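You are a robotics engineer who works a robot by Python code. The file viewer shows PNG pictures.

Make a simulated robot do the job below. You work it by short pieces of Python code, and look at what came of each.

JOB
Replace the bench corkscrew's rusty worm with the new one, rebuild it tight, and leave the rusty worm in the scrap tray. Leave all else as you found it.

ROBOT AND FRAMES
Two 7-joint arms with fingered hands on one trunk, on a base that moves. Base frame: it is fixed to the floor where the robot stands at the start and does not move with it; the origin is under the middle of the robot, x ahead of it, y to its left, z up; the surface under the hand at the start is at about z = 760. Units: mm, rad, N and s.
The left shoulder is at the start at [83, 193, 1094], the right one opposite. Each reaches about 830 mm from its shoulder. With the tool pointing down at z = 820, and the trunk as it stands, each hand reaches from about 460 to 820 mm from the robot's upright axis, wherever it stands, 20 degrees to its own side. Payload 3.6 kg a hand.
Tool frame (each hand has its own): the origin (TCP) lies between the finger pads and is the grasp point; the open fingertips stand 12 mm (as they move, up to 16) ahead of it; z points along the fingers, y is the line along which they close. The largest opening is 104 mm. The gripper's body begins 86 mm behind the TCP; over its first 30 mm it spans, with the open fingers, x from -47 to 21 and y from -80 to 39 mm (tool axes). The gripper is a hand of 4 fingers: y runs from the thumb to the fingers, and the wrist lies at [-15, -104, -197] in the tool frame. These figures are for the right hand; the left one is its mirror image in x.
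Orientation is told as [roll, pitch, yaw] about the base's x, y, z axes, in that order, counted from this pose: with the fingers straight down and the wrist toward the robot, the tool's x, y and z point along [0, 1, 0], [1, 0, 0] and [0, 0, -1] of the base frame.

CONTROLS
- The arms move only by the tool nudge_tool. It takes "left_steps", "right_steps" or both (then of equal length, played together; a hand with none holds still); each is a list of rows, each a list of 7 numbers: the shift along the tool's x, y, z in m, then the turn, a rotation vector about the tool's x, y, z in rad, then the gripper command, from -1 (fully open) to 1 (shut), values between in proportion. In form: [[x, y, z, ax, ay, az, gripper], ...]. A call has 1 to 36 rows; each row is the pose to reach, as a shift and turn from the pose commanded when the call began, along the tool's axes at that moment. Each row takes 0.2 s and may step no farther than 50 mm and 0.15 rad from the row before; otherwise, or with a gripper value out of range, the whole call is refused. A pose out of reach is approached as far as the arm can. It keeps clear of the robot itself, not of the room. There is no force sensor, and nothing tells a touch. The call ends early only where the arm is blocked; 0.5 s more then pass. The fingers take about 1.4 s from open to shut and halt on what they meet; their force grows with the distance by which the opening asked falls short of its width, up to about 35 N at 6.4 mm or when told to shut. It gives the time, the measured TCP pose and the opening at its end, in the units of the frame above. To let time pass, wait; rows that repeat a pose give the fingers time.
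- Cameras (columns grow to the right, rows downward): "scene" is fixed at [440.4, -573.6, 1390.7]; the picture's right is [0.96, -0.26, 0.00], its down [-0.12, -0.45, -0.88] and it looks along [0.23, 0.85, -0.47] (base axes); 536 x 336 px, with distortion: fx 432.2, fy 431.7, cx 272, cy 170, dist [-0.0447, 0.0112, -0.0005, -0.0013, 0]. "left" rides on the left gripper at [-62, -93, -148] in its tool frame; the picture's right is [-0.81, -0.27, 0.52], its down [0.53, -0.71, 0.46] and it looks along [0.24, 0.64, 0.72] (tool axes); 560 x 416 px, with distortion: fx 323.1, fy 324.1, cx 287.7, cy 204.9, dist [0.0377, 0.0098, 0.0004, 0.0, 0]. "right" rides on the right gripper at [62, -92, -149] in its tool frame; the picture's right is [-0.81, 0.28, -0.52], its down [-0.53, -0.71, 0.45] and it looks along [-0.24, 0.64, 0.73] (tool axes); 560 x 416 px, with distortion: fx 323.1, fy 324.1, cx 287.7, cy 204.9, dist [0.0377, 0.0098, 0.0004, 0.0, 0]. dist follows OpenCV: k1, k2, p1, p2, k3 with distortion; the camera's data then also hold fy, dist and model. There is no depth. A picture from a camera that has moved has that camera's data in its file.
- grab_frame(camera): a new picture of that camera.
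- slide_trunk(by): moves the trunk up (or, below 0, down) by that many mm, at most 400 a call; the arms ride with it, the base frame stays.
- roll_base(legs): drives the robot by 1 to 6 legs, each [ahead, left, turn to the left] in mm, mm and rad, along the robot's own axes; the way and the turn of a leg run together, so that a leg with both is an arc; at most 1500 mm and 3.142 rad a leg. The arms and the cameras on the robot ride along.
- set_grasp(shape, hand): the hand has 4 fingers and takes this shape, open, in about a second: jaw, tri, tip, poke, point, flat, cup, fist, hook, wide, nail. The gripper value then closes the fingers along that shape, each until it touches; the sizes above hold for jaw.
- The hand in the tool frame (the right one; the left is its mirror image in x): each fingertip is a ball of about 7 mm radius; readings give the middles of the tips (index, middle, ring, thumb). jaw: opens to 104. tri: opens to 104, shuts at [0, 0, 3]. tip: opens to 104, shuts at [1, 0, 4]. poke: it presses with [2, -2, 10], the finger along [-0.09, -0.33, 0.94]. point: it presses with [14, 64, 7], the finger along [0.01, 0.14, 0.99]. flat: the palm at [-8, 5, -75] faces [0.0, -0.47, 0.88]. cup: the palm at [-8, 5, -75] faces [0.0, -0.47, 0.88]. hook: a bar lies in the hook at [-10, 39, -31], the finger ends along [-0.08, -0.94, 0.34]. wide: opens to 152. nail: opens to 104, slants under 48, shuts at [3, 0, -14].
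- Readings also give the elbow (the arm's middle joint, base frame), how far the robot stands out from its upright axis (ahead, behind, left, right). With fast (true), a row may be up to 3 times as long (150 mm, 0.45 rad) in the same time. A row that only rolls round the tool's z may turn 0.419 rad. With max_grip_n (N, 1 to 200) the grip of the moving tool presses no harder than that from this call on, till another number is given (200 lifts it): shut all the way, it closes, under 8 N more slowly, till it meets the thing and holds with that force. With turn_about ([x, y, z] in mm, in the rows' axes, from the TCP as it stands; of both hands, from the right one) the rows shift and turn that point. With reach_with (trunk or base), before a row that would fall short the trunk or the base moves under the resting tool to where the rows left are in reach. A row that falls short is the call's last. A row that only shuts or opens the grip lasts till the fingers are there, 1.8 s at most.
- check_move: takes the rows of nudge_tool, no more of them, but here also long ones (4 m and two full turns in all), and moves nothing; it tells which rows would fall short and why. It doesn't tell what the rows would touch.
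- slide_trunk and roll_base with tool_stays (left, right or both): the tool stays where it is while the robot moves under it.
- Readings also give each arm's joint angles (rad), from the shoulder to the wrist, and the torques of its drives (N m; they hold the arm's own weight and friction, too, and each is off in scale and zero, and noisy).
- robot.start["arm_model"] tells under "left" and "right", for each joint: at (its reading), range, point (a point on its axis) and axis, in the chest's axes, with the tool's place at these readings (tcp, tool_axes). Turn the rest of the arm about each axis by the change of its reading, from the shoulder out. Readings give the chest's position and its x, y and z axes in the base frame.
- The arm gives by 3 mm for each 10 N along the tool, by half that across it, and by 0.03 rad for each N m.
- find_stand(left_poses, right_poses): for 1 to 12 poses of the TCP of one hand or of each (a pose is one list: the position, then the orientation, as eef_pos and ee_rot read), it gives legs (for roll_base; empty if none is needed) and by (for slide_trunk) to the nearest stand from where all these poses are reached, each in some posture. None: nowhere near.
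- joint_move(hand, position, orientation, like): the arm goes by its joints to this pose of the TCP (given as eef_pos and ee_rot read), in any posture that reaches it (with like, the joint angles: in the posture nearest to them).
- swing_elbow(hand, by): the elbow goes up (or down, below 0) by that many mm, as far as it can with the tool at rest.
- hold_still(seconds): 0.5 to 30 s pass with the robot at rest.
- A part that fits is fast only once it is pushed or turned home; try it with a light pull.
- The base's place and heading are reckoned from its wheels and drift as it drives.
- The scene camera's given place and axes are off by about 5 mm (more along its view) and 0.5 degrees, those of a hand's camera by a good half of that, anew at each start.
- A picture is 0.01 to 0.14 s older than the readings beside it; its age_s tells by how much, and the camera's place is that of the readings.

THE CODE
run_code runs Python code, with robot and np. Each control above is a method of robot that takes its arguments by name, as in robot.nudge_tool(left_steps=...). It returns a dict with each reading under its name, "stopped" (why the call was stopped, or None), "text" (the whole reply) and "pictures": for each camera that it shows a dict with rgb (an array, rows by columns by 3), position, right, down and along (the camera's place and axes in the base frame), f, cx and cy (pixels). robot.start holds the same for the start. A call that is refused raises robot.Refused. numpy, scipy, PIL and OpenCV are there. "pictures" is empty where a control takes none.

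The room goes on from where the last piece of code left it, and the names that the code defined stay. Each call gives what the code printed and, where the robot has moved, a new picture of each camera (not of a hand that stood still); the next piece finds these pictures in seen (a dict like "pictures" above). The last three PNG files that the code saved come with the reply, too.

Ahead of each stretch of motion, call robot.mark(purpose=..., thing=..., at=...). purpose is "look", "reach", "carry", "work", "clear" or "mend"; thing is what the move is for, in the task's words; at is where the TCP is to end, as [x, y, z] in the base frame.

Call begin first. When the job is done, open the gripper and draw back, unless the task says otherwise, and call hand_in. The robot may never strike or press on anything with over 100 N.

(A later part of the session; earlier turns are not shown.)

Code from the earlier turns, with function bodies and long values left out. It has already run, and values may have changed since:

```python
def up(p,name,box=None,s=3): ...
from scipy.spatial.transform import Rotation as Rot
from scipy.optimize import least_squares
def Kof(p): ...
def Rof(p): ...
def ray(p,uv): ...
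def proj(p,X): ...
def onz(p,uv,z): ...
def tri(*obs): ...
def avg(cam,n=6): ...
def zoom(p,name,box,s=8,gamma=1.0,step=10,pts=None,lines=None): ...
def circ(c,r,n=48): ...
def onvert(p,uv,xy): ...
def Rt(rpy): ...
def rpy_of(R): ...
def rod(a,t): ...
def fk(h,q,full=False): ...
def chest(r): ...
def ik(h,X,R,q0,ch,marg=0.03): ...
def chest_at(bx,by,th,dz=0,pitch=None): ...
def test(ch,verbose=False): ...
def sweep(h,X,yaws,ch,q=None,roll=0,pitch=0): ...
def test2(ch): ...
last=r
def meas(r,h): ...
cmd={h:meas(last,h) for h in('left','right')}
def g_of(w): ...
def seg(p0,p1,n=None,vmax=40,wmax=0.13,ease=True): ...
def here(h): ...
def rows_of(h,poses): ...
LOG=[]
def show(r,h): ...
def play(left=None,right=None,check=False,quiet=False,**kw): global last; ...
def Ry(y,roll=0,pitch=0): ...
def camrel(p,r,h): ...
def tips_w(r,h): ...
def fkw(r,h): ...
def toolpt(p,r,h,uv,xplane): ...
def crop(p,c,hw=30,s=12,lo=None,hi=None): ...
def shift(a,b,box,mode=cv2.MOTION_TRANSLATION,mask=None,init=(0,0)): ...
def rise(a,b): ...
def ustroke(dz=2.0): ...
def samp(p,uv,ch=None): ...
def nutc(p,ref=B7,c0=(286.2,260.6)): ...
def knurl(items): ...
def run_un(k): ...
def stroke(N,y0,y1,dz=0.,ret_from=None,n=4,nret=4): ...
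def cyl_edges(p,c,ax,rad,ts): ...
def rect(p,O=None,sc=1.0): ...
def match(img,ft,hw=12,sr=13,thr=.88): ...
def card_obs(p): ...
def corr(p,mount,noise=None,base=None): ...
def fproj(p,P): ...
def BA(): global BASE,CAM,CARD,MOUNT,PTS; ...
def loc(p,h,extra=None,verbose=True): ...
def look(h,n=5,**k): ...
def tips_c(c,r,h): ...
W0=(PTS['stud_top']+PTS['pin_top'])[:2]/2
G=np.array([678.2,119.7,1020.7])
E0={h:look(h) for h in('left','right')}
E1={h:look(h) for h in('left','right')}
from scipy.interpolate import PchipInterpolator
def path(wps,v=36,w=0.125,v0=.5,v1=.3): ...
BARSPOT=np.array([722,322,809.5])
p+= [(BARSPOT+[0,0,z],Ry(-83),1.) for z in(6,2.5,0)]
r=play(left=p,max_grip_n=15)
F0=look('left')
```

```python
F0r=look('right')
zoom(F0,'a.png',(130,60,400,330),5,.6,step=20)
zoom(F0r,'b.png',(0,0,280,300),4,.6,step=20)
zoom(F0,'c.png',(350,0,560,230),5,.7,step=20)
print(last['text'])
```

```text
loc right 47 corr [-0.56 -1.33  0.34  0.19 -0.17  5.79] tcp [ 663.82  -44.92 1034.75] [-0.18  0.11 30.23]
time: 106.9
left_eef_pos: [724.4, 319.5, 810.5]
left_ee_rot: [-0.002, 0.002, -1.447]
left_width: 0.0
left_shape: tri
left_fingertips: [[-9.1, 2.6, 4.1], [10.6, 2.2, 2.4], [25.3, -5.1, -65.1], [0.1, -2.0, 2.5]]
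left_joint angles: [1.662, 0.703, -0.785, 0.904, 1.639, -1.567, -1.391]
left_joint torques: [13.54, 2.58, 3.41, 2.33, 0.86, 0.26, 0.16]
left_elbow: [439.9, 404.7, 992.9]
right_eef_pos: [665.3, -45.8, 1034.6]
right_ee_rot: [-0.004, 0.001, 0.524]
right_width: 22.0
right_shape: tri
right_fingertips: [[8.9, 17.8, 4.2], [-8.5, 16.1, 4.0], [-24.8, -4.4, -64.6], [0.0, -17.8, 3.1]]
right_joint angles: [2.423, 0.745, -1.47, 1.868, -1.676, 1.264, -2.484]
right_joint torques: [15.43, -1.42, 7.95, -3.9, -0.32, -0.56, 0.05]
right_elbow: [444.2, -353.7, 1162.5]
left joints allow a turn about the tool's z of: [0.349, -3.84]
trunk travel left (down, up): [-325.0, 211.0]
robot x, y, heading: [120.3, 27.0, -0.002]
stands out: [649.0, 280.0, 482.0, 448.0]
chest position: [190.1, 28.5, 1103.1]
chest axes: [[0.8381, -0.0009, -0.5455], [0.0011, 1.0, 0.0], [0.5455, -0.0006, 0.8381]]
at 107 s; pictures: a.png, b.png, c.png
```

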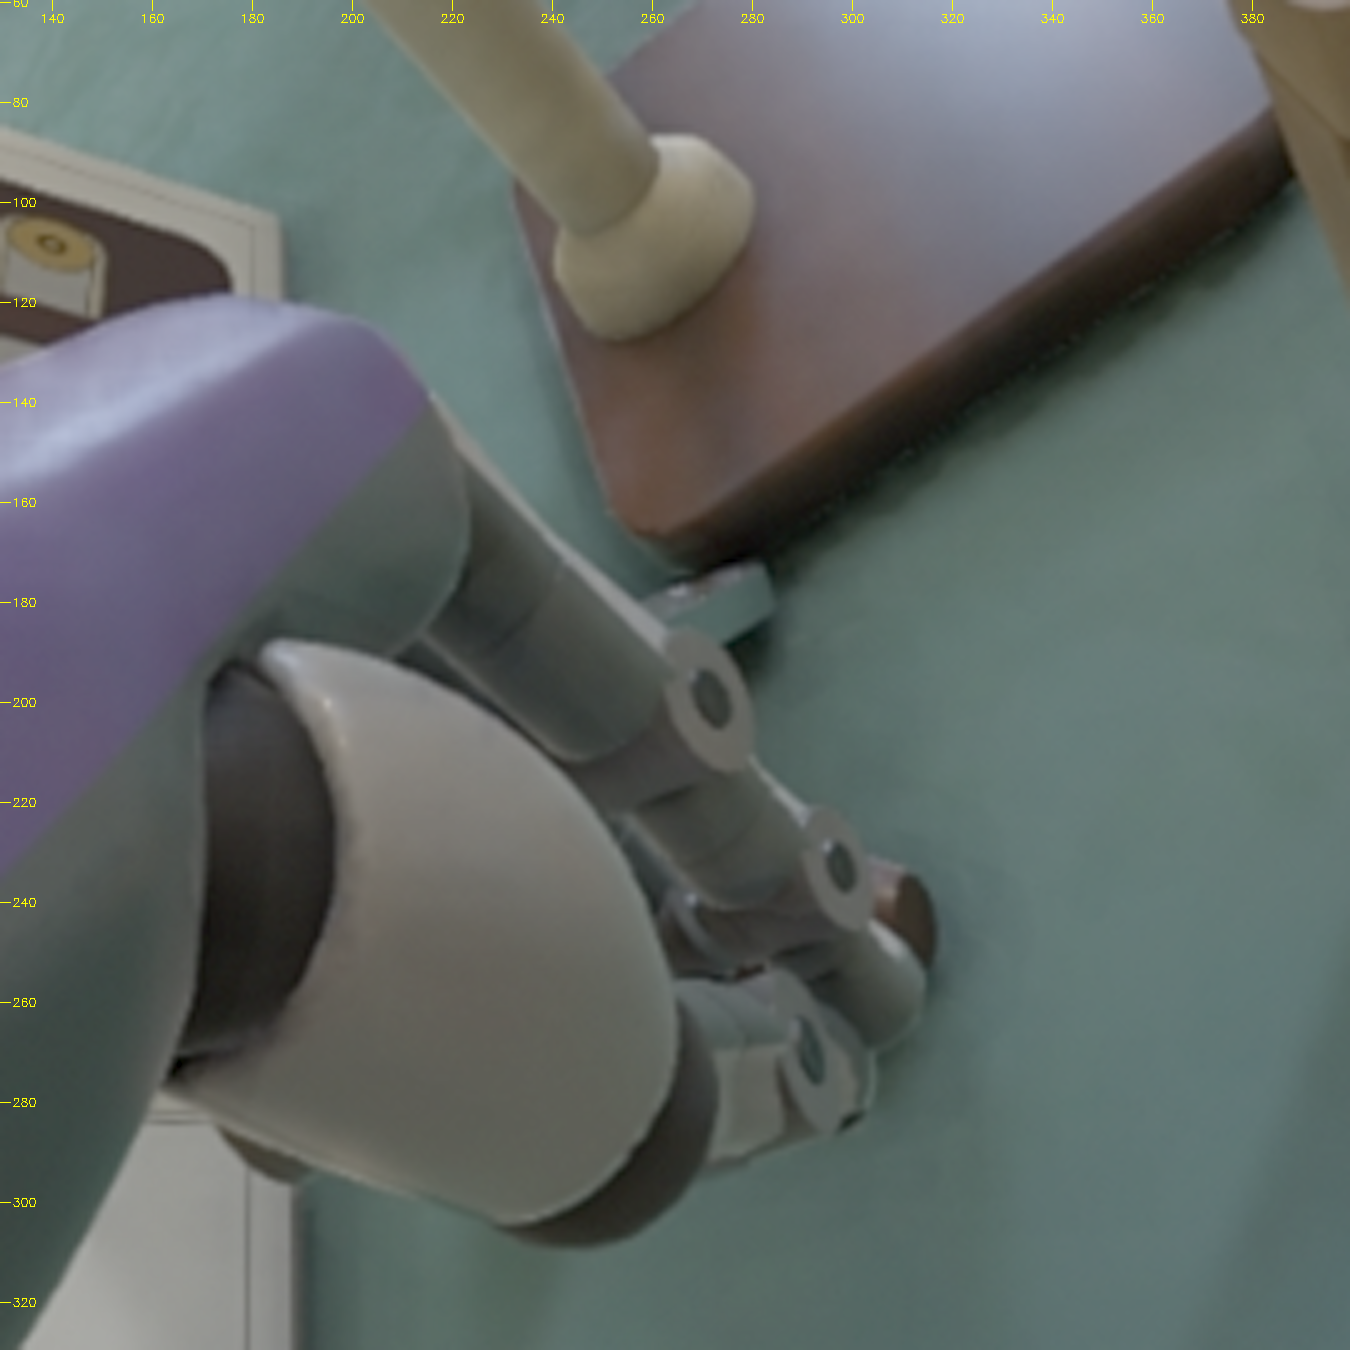

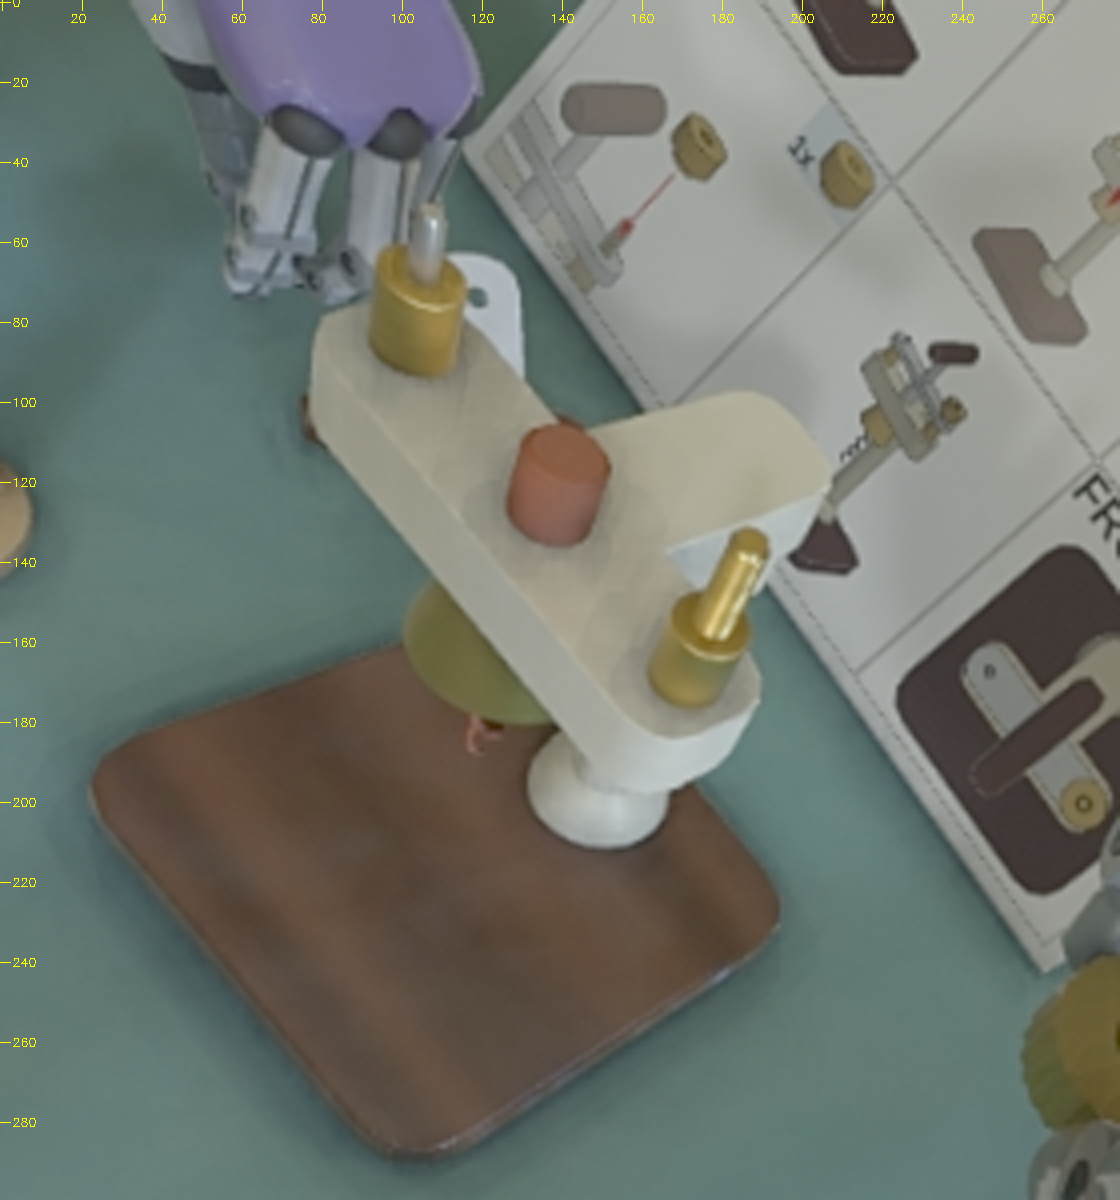

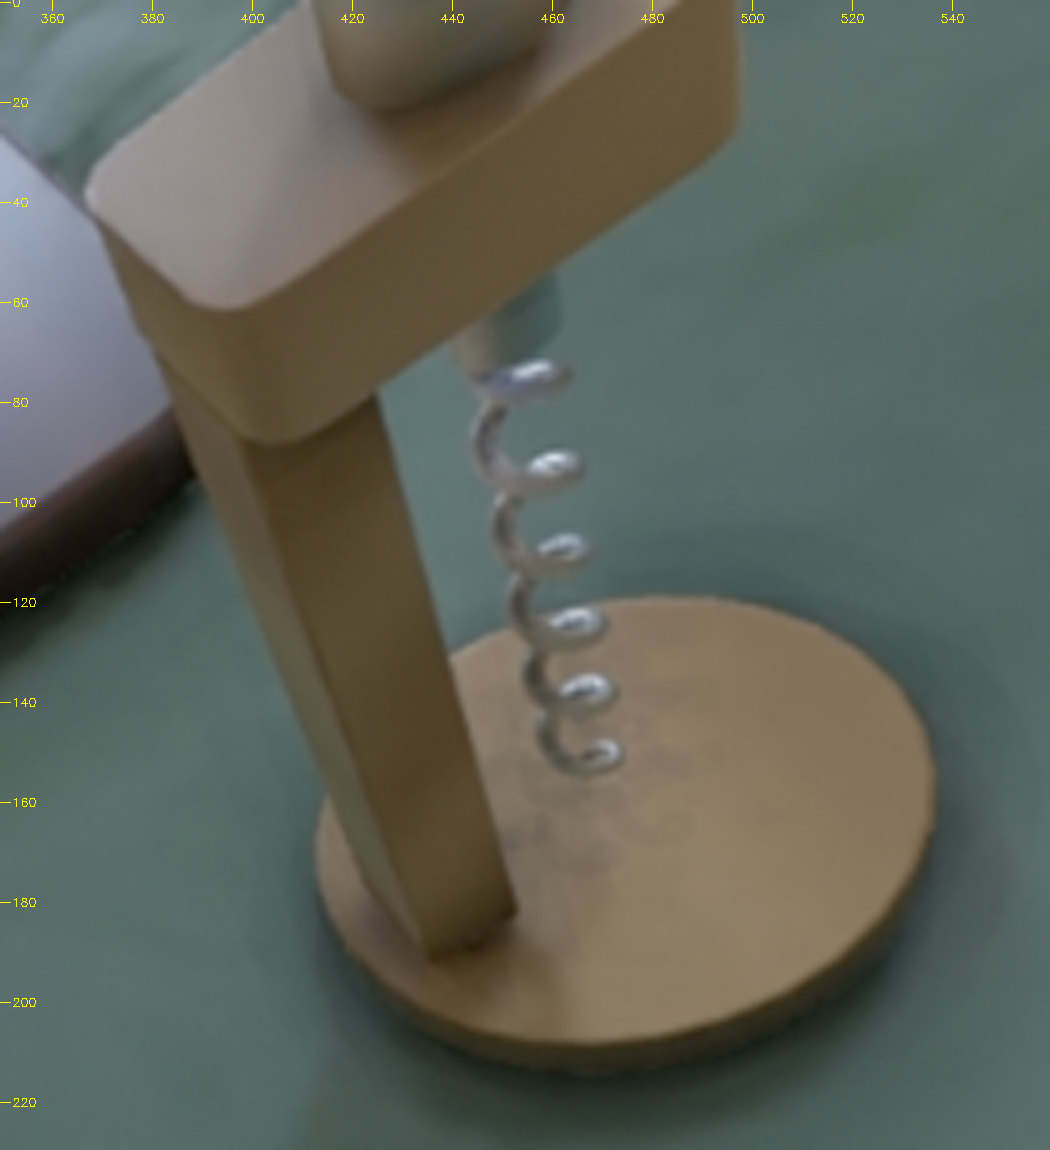

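```python
print([q[2] for q in p])
robot.mark(purpose='mend',thing="fallen handle bar",at=[665,270,985])
p=path([here('left'),([718,322,880],Ry(-83),.8),([690,300,955],Ry(-50),.6),([665,270,985],Ry(-10),g_of(30))])
play(left=p,check=True)
r=play(left=p)
G1=avg('left',6); G1r=avg('right',6)
zoom(G1,'a.png',(280,100,560,380),5,.6,step=20)
zoom(E0['right'],'b.png',(100,0,260,130),8,.7)
```

```text
[1.0, 1.0, 1.0, 1.0, 1.0, 1.0, 1.0, 1.0, 1.0, 1.0, 1.0, 1.0, 1.0, 1.0, 1.0, 1.0]
15 rows: every row is in reach
left fingertips at the last pose, as now bent (base frame): [[668.0, 259.0, 981.0], [670.0, 278.0, 982.0], [666.0, 294.0, 1050.0], [664.0, 269.0, 983.0]]
left t 110.4 pos [666.8 268.3 985.4] rpy deg [ 0.06 -0.06 -9.91] w 30.9 | err [ 1.8 -1.7  0.4] [ 0.05 -0.07  0.09]
   q [1.724, 1.0, -0.724, 1.976, 1.143, -1.576, 0.586] tq [10.13, 1.75, 4.72, 1.07, -0.5, 0.77, 0.19] tips [[-9.2, 21.7, 3.3], [9.3, 22.0, 4.4], [25.1, -7.3, -56.6], [0.9, -23.6, 2.6]] elbow [384.3, 470.4, 1036.2]
at 110 s; pictures: scene, left, a.png, b.png
```

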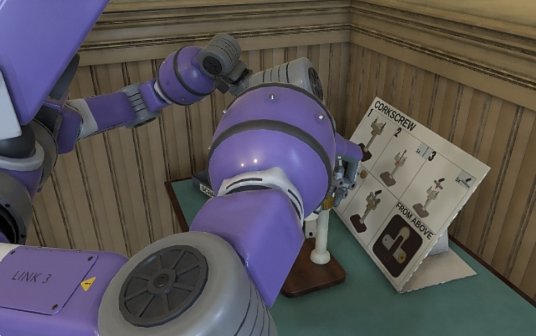

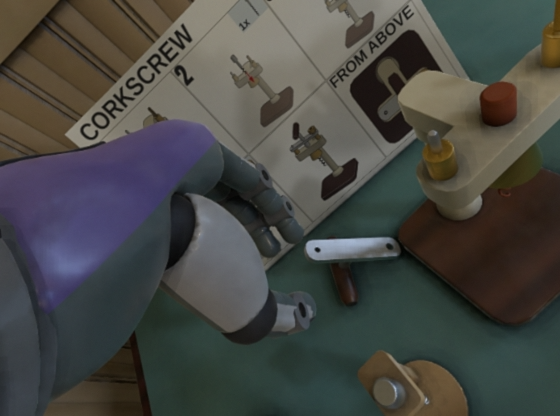

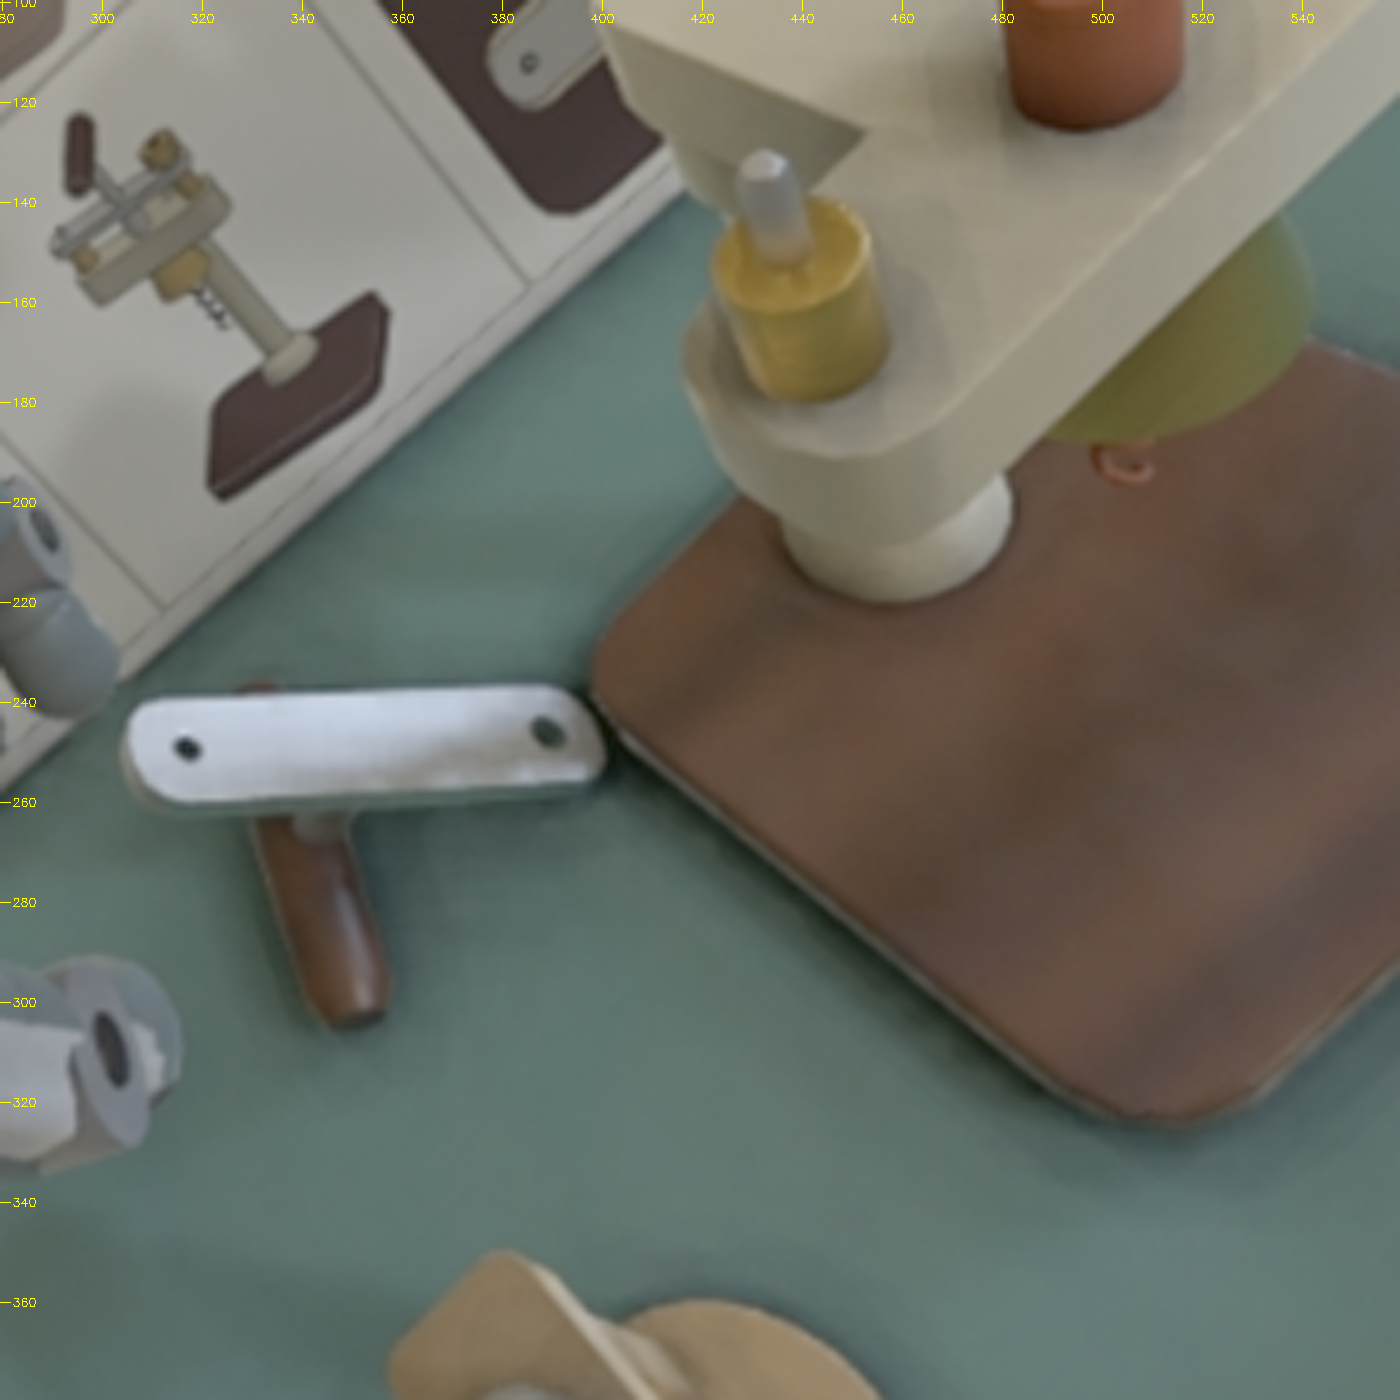

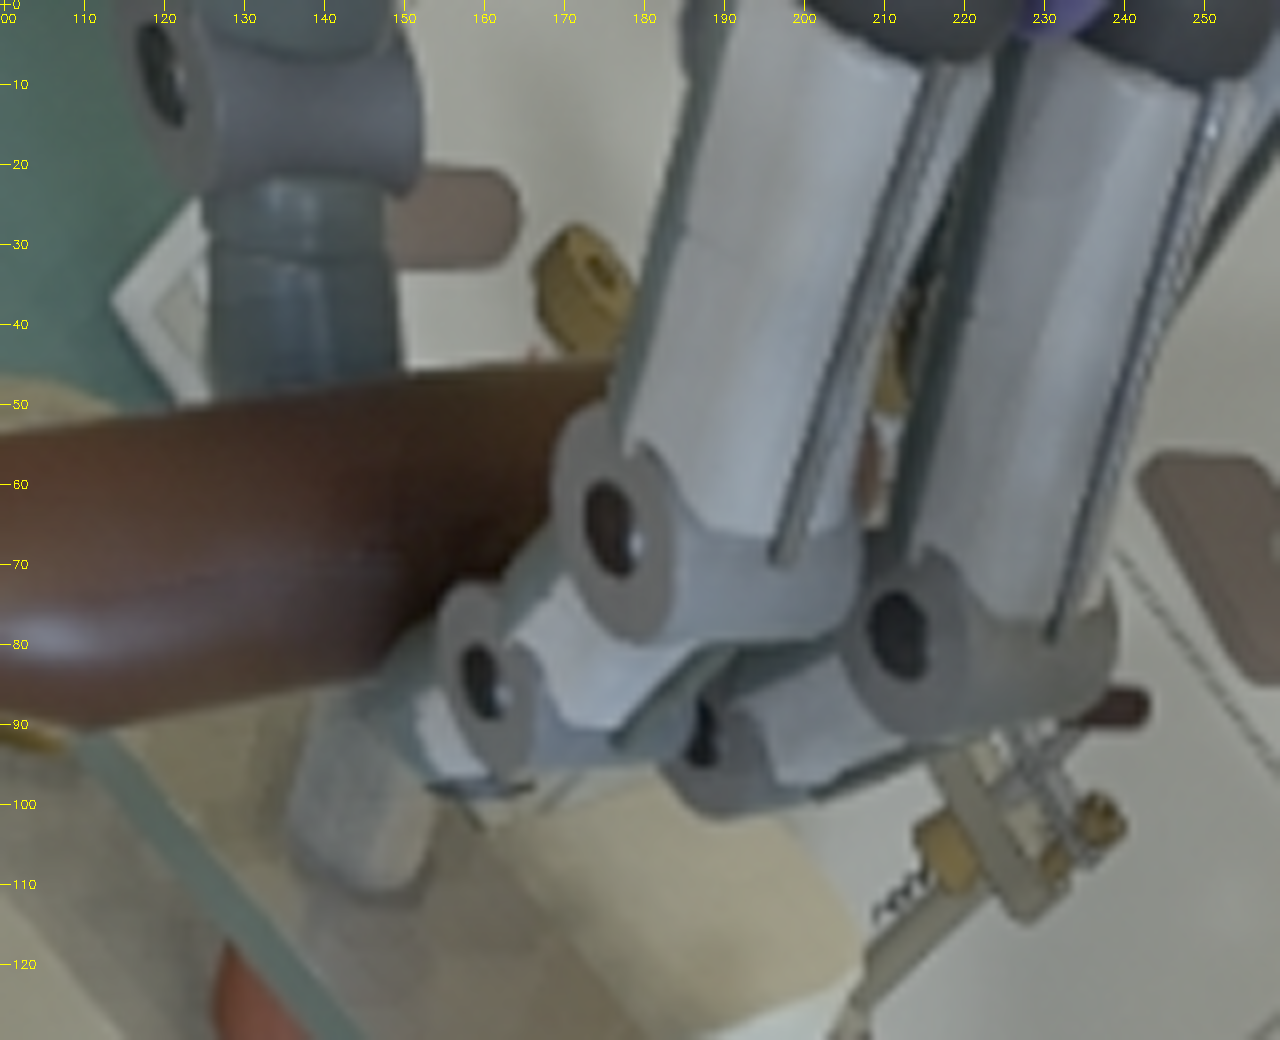

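```python
for n,bx in dict(worm=(122,104,156,140),spR=(158,160,192,198),spL=(78,72,112,100),col=(128,185,172,216),baseL=(15,180,50,215),baseB=(85,270,125,296),baseR=(175,210,200,245),c1=(130,15,190,48),c2=(225,140,285,225),c3=(295,110,345,160),hand=(255,235,305,310)).items():
    print(n,shift(E1['right'],G1r,bx),shift(E1['right'],F0r,bx))
```

```text
worm (array([-0.27,  0.54]), 0.958) (array([-0.24,  0.52]), 0.958)
spR (array([0.12, 0.2 ]), 0.998) (array([0.05, 0.13]), 0.998)
spL (array([0.43, 0.33]), 0.989) (array([0.38, 0.32]), 0.975)
col (array([-0.01,  0.24]), 0.999) (array([-0.03,  0.14]), 0.999)
baseL (array([0.02, 0.13]), 0.997) (array([0.02, 0.02]), 0.997)
baseB (array([0.09, 0.05]), 0.98) (array([-0.19,  0.16]), 0.977)
baseR (array([-0.09, -0.16]), 0.993) (array([-0.  , -0.26]), 0.991)
c1 (array([-1.3 , -1.18]), 0.275) (array([-1.37, -0.77]), 0.309)
c2 (array([ 0.52, -0.  ]), 0.998) (array([ 0.52, -0.04]), 0.998)
c3 (array([0.41, 0.09]), 0.992) (array([0.43, 0.06]), 0.993)
hand (array([ 0.59, -0.04]), 0.98) (array([ 0.6 , -0.01]), 0.981)
at 110 s; pictures: none, as the robot has not moved
```

```python
e1=E1['right']
pat=dict(spR=((158,160,192,198),945),col=((128,185,172,216),780),baseL=((15,180,50,215),772),baseB=((85,270,125,296),772),baseR=((175,210,200,245),772),hd=((72,85,110,135),945))
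ex_=[]
for n,(bx,z) in pat.items():
    c=np.array([(bx[0]+bx[2])/2,(bx[1]+bx[3])/2]); s=shift(E1['right'],G1r,bx); ex_.append((onz(e1,c,z),c+s[0])); print(n,s)
o=card_obs(G1r); ids=list(o); cc=CARD.mean(0)
def mv(x): return (CARD-cc)@rod([0,0,1],x[8]/1000).T+cc+[x[6],x[7],0]
def res(x):
    c=corr(e1,np.zeros(6),x[:6])
    return np.r_[x[:6]/np.array([.7]*3+[1.2]*3),(fproj(c,mv(x)[ids])-np.array([o[i] for i in ids])).ravel()/.1,(fproj(c,np.array([e[0] for e in ex_]))-np.array([e[1] for e in ex_])).ravel()/.12]
s=least_squares(res,np.zeros(9),loss='soft_l1'); print(s.x,len(ids),np.sqrt(np.mean(s.fun**2)))
CARD_OLD=CARD.copy(); CARD=mv(s.x)
g1=loc(G1,'left'); g1r=loc(G1r,'right'); f0=loc(avg0 if False else dict(F0,**{k:LOG[-2]['pictures']['left'][k] for k in()}),'left',verbose=False) if False else None
zoom(g1,'a.png',(400,0,560,190),7,.7,pts=proj(g1,[PTS['pin_top'],PTS['stud_top']]),lines=[proj(g1,circ([*W0,z],8)) for z in(950,968)])
zoom(g1r,'b.png',(80,40,210,185),8,.7,pts=proj(g1r,[PTS['pin_top'],PTS['stud_top']]),lines=[proj(g1r,circ([*W0,z],8)) for z in(950,968)])
```

```text
spR (array([0.12, 0.2 ]), 0.998)
col (array([-0.01,  0.24]), 0.999)
baseL (array([0.02, 0.13]), 0.997)
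baseB (array([0.09, 0.05]), 0.98)
baseR (array([-0.09, -0.16]), 0.993)
hd (array([ 0.32, -0.24]), 0.963)
[-0.33  0.03 -0.04  0.14 -0.75 -0.09  1.7  -0.42 -5.19] 48 0.6588851880843537
loc left 44 corr [-0.25  1.29  0.56 -2.58 -1.27 -1.68] tcp [668.72 269.86 985.99] [  0.13  -0.12 -10.06]
loc right 48 corr [-0.07 -0.17  0.02  0.86 -0.37  1.19] tcp [ 664.33  -44.18 1034.57] [-0.16  0.08 29.97]
at 110 s; pictures: a.png, b.png
```

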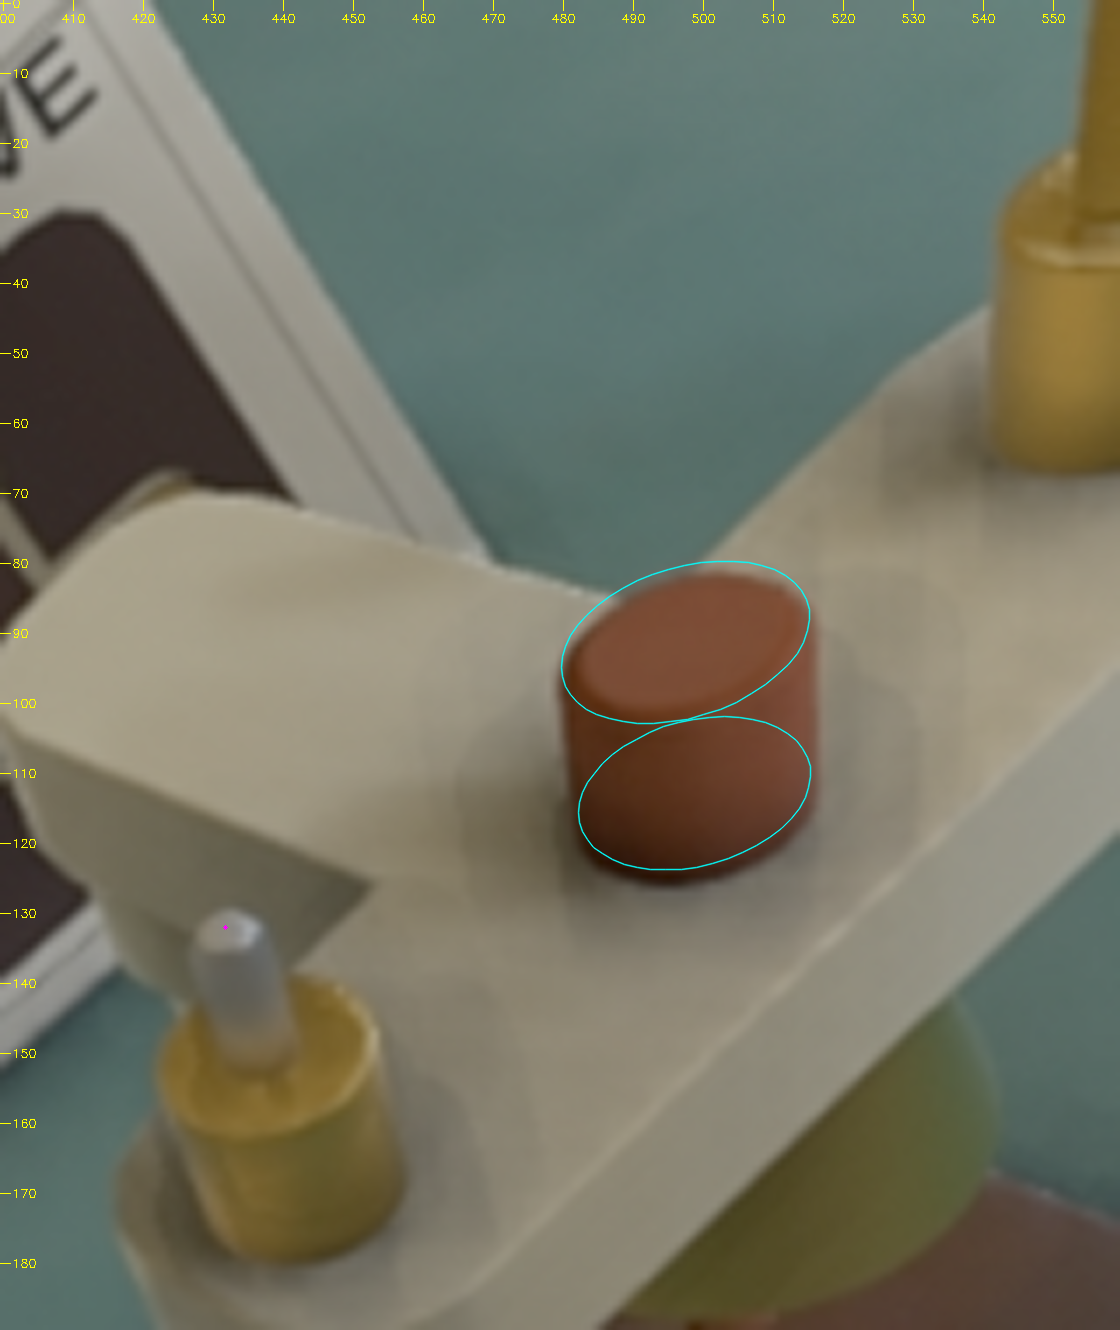

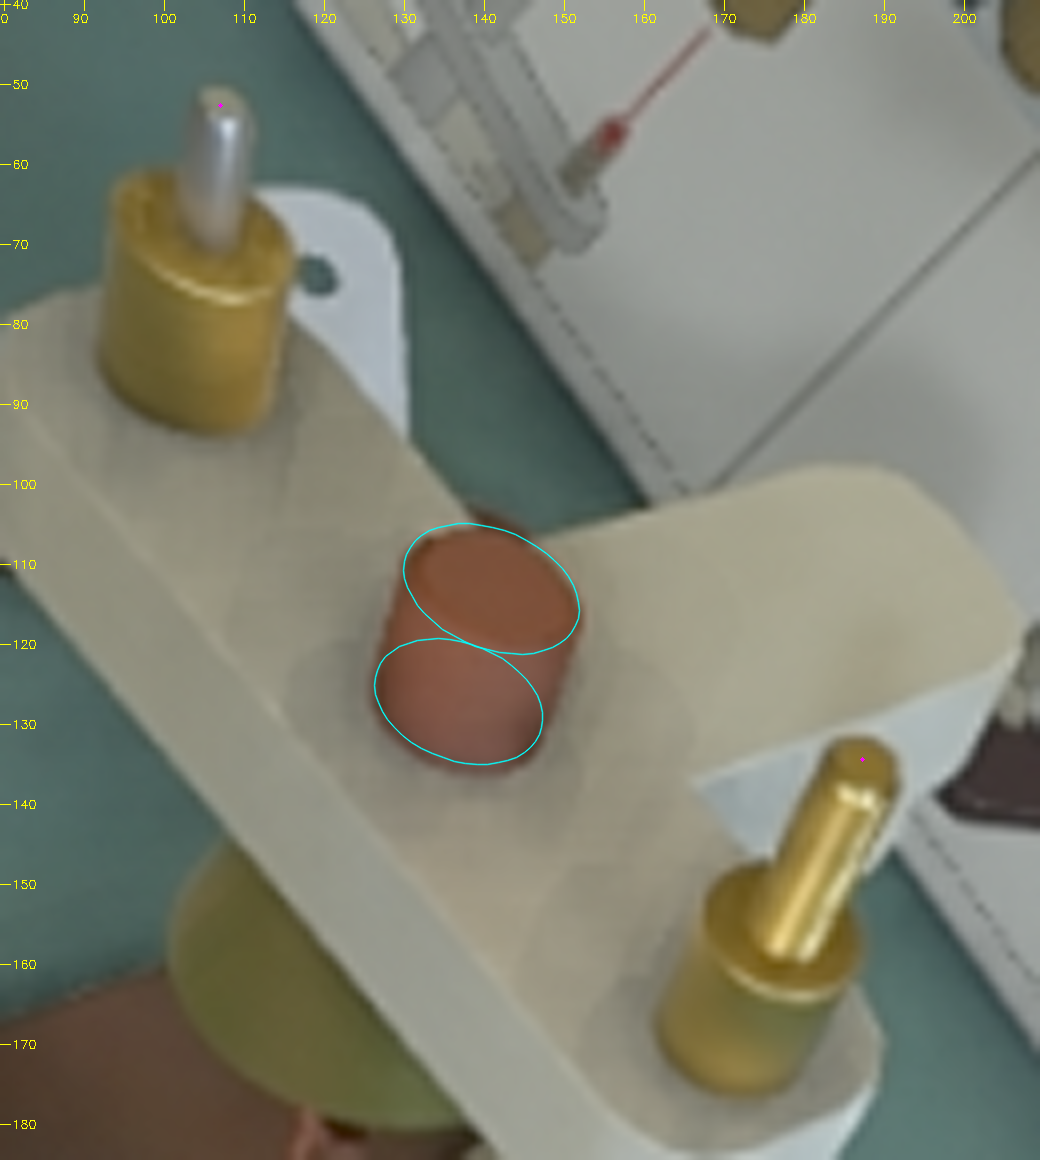

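```python
cmd['left']=(cmd['left'][0]+[2.8,-2.0,0.5],cmd['left'][1])
robot.mark(purpose='reach',thing="rusty worm",at=[680,117.6,963.5])
go=g_of(26)
p=path([here('left'),([671,215,1014],Ry(-3),go),([679,135,1014],Ry(7),go),([680,117.6,995],Ry(7),go),([680,117.6,972],Ry(7),go)],v=30)
print([q[0].round().tolist() for q in p]); play(left=p,check=True)
r=play(left=p); print(fkw(r,'left'))
l=look('left'); rr=look('right'); T=tips_c(l,r,'left'); print(T)
zoom(l,'a.png',(220,180,380,340),6,.7,pts=proj(l,T),lines=[proj(l,circ([*W0,z],8.2)) for z in(949.3,968)])
zoom(rr,'b.png',(70,30,230,190),6,.7,pts=proj(rr,T))
```

```text
[[668.0, 255.0, 996.0], [670.0, 234.0, 1009.0], [672.0, 208.0, 1014.0], [674.0, 182.0, 1014.0], [677.0, 155.0, 1014.0], [679.0, 130.0, 1013.0], [680.0, 118.0, 998.0], [680.0, 118.0, 982.0], [680.0, 118.0, 972.0]]
9 rows: every row is in reach
left fingertips at the last pose, as now bent (base frame): [[701.0, 112.0, 968.0], [699.0, 129.0, 968.0], [669.0, 142.0, 1028.0], [656.0, 116.0, 969.0]]
left t 112.6 pos [680.3 118.1 970.7] rpy deg [ 0.11 -0.06  6.65] w 24.3 | err [ 0.3  0.5 -1.3] [ 0.12 -0.04 -0.35]
   q [2.007, 0.599, -1.152, 1.941, 0.927, -1.777, 1.248] tq [11.79, -0.44, 4.88, 0.71, -0.79, 0.58, 0.1] tips [[-7.8, 20.4, 4.0], [9.0, 20.1, 4.4], [25.1, -7.3, -56.6], [0.3, -20.7, 3.4]] elbow [477.8, 372.9, 1067.9]
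(array([679.88, 119.41, 971.48]), array([ 0.03, -0.11,  6.68]))
loc left 41 corr [-0.98  2.25  0.16 -1.85  3.22 -0.76] tcp [680.46 119.87 972.53] [0.11 0.09 6.72]
loc right 40 corr [-0.09 -0.06  0.12  0.45 -0.45  1.2 ] tcp [ 664.31  -44.2  1034.57] [-0.17  0.08 29.97]
[[ 701.63  114.52  968.49]
 [ 699.36  131.17  968.12]
 [ 670.37  143.84 1029.19]
 [ 659.86  117.75  969.17]]
at 113 s; pictures: scene, left, a.png, b.png
```

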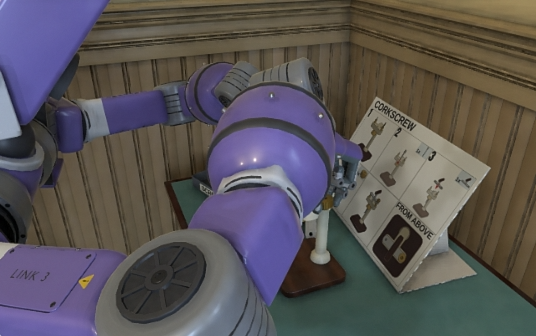

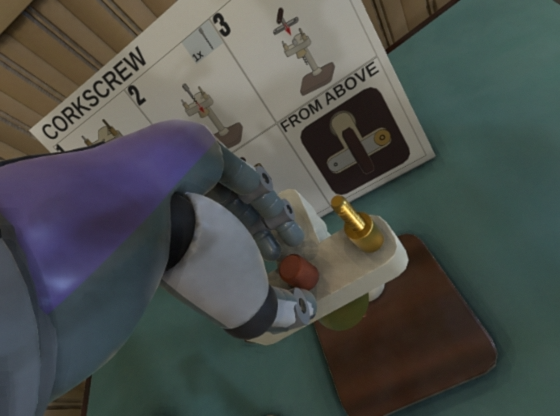

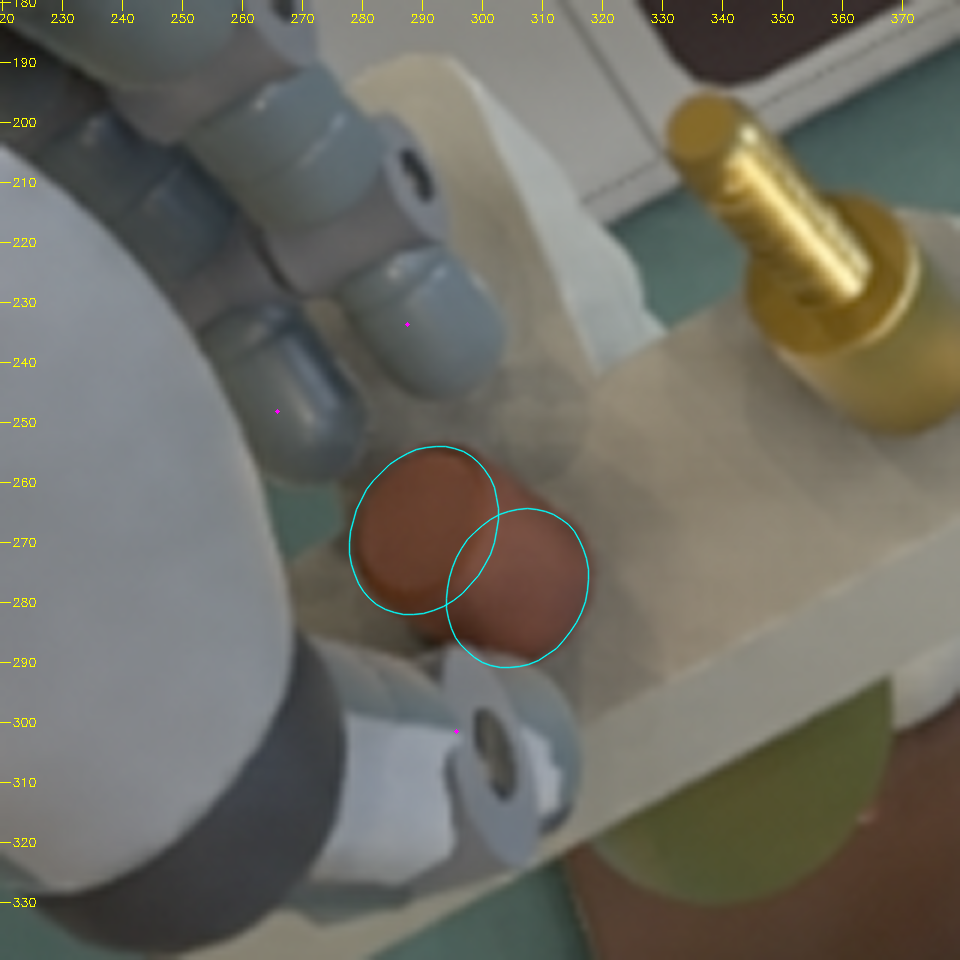

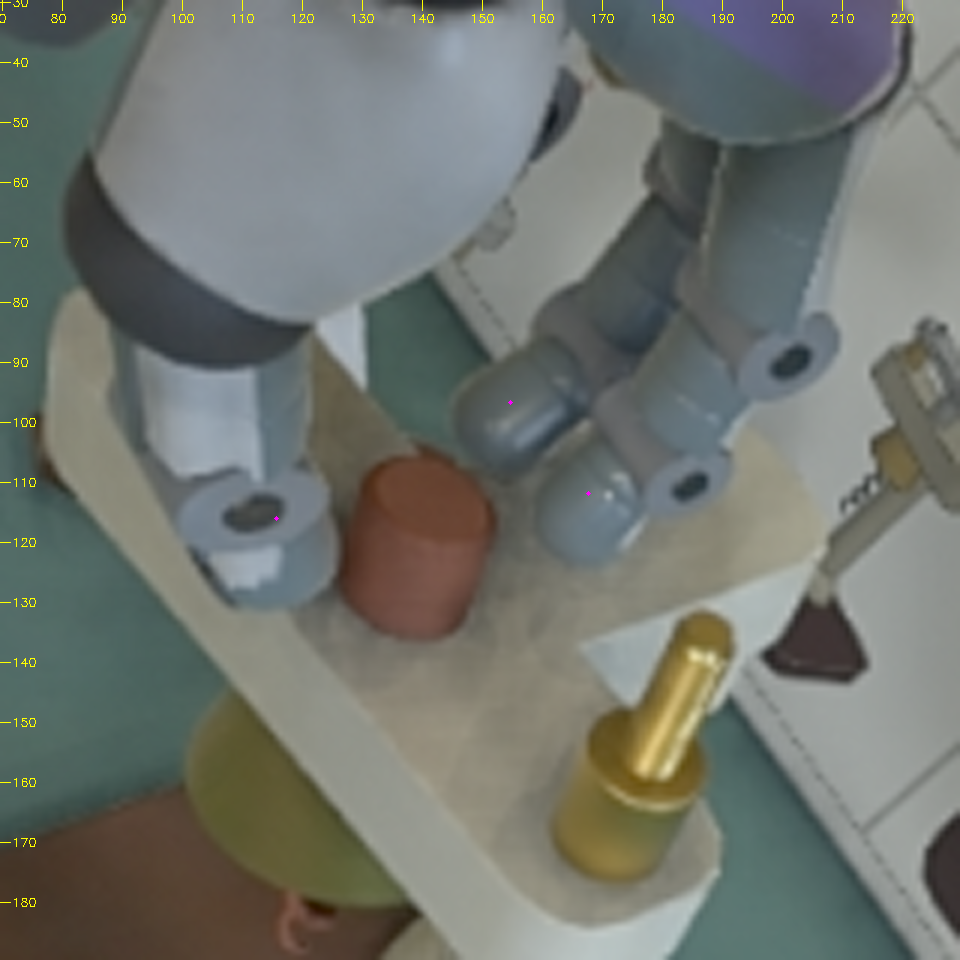

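```python
WG=np.array([679.8,116.2,964.5]); RW=Ry(7.2)
r=play(left=[(WG+[0,0,2.5],RW,go),(WG,RW,go),(WG,RW,1.)],max_grip_n=8)
H0={h:look(h) for h in('left','right')}; WORM0=(here('left'),r)
zoom(H0['left'],'a.png',(220,180,380,340),6,.7,pts=proj(H0['left'],tips_c(H0['left'],r,'left')))
robot.mark(purpose='carry',thing="rusty worm",at=[615,490,800])
r=play(left=[(WG+[0,0,z],RW,1.) for z in(3,8,16,26,38)],max_grip_n=8)
H1={h:look(h) for h in('left','right')}
zoom(H1['left'],'b.png',(240,200,400,360),6,.7)
zoom(H1['right'],'c.png',(70,30,230,190),6,.7)
```

```text
left t 114.3 pos [678.7 115.4 965.4] rpy deg [ 0.11 -0.06  7.16] w 7.5 | err [-1.1 -0.8  0.9] [ 0.12 -0.04 -0.04]
   q [1.997, 0.593, -1.161, 1.943, 0.911, -1.778, 1.264] tq [11.68, -1.1, 5.03, 0.8, -0.51, 0.5, 0.11] tips [[-8.8, 9.1, 3.1], [7.6, 11.3, 5.4], [24.7, -6.5, -58.5], [0.0, -13.4, 2.6]] elbow [479.1, 372.4, 1065.9]
loc left 41 corr [-1.49  2.45  0.96 -2.77  0.47  0.41] tcp [680.03 117.98 965.51] [ 0.08 -0.04  7.17]
loc right 40 corr [-0.12 -0.01  0.11  0.43 -0.49  1.05] tcp [ 664.37  -44.09 1034.55] [-0.17  0.09 29.96]
left t 115.8 pos [ 678.7  115.8 1003.9] rpy deg [ 0.11 -0.06  7.16] w 7.3 | err [-1.1 -0.4  1.4] [ 0.12 -0.04 -0.04]
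   q [2.094, 0.581, -1.159, 1.909, 0.997, -1.806, 1.253] tq [12.42, -1.22, 5.09, 0.01, -0.64, 0.38, 0.11] tips [[-8.8, 9.1, 3.1], [7.3, 11.6, 3.0], [24.9, -5.3, -65.5], [0.0, -13.4, 2.6]] elbow [482.7, 368.8, 1090.8]
loc left 37 corr [ 0.36  2.02  0.56 -2.21 -0.04 -0.49] tcp [ 679.29  117.6  1002.91] [ 0.09 -0.09  7.16]
loc right 39 corr [ 0.04 -0.22  0.02  0.56 -0.23  1.48] tcp [ 664.43  -44.23 1034.66] [-0.16  0.08 29.98]
at 116 s; pictures: scene, left, a.png, b.png, c.png
```

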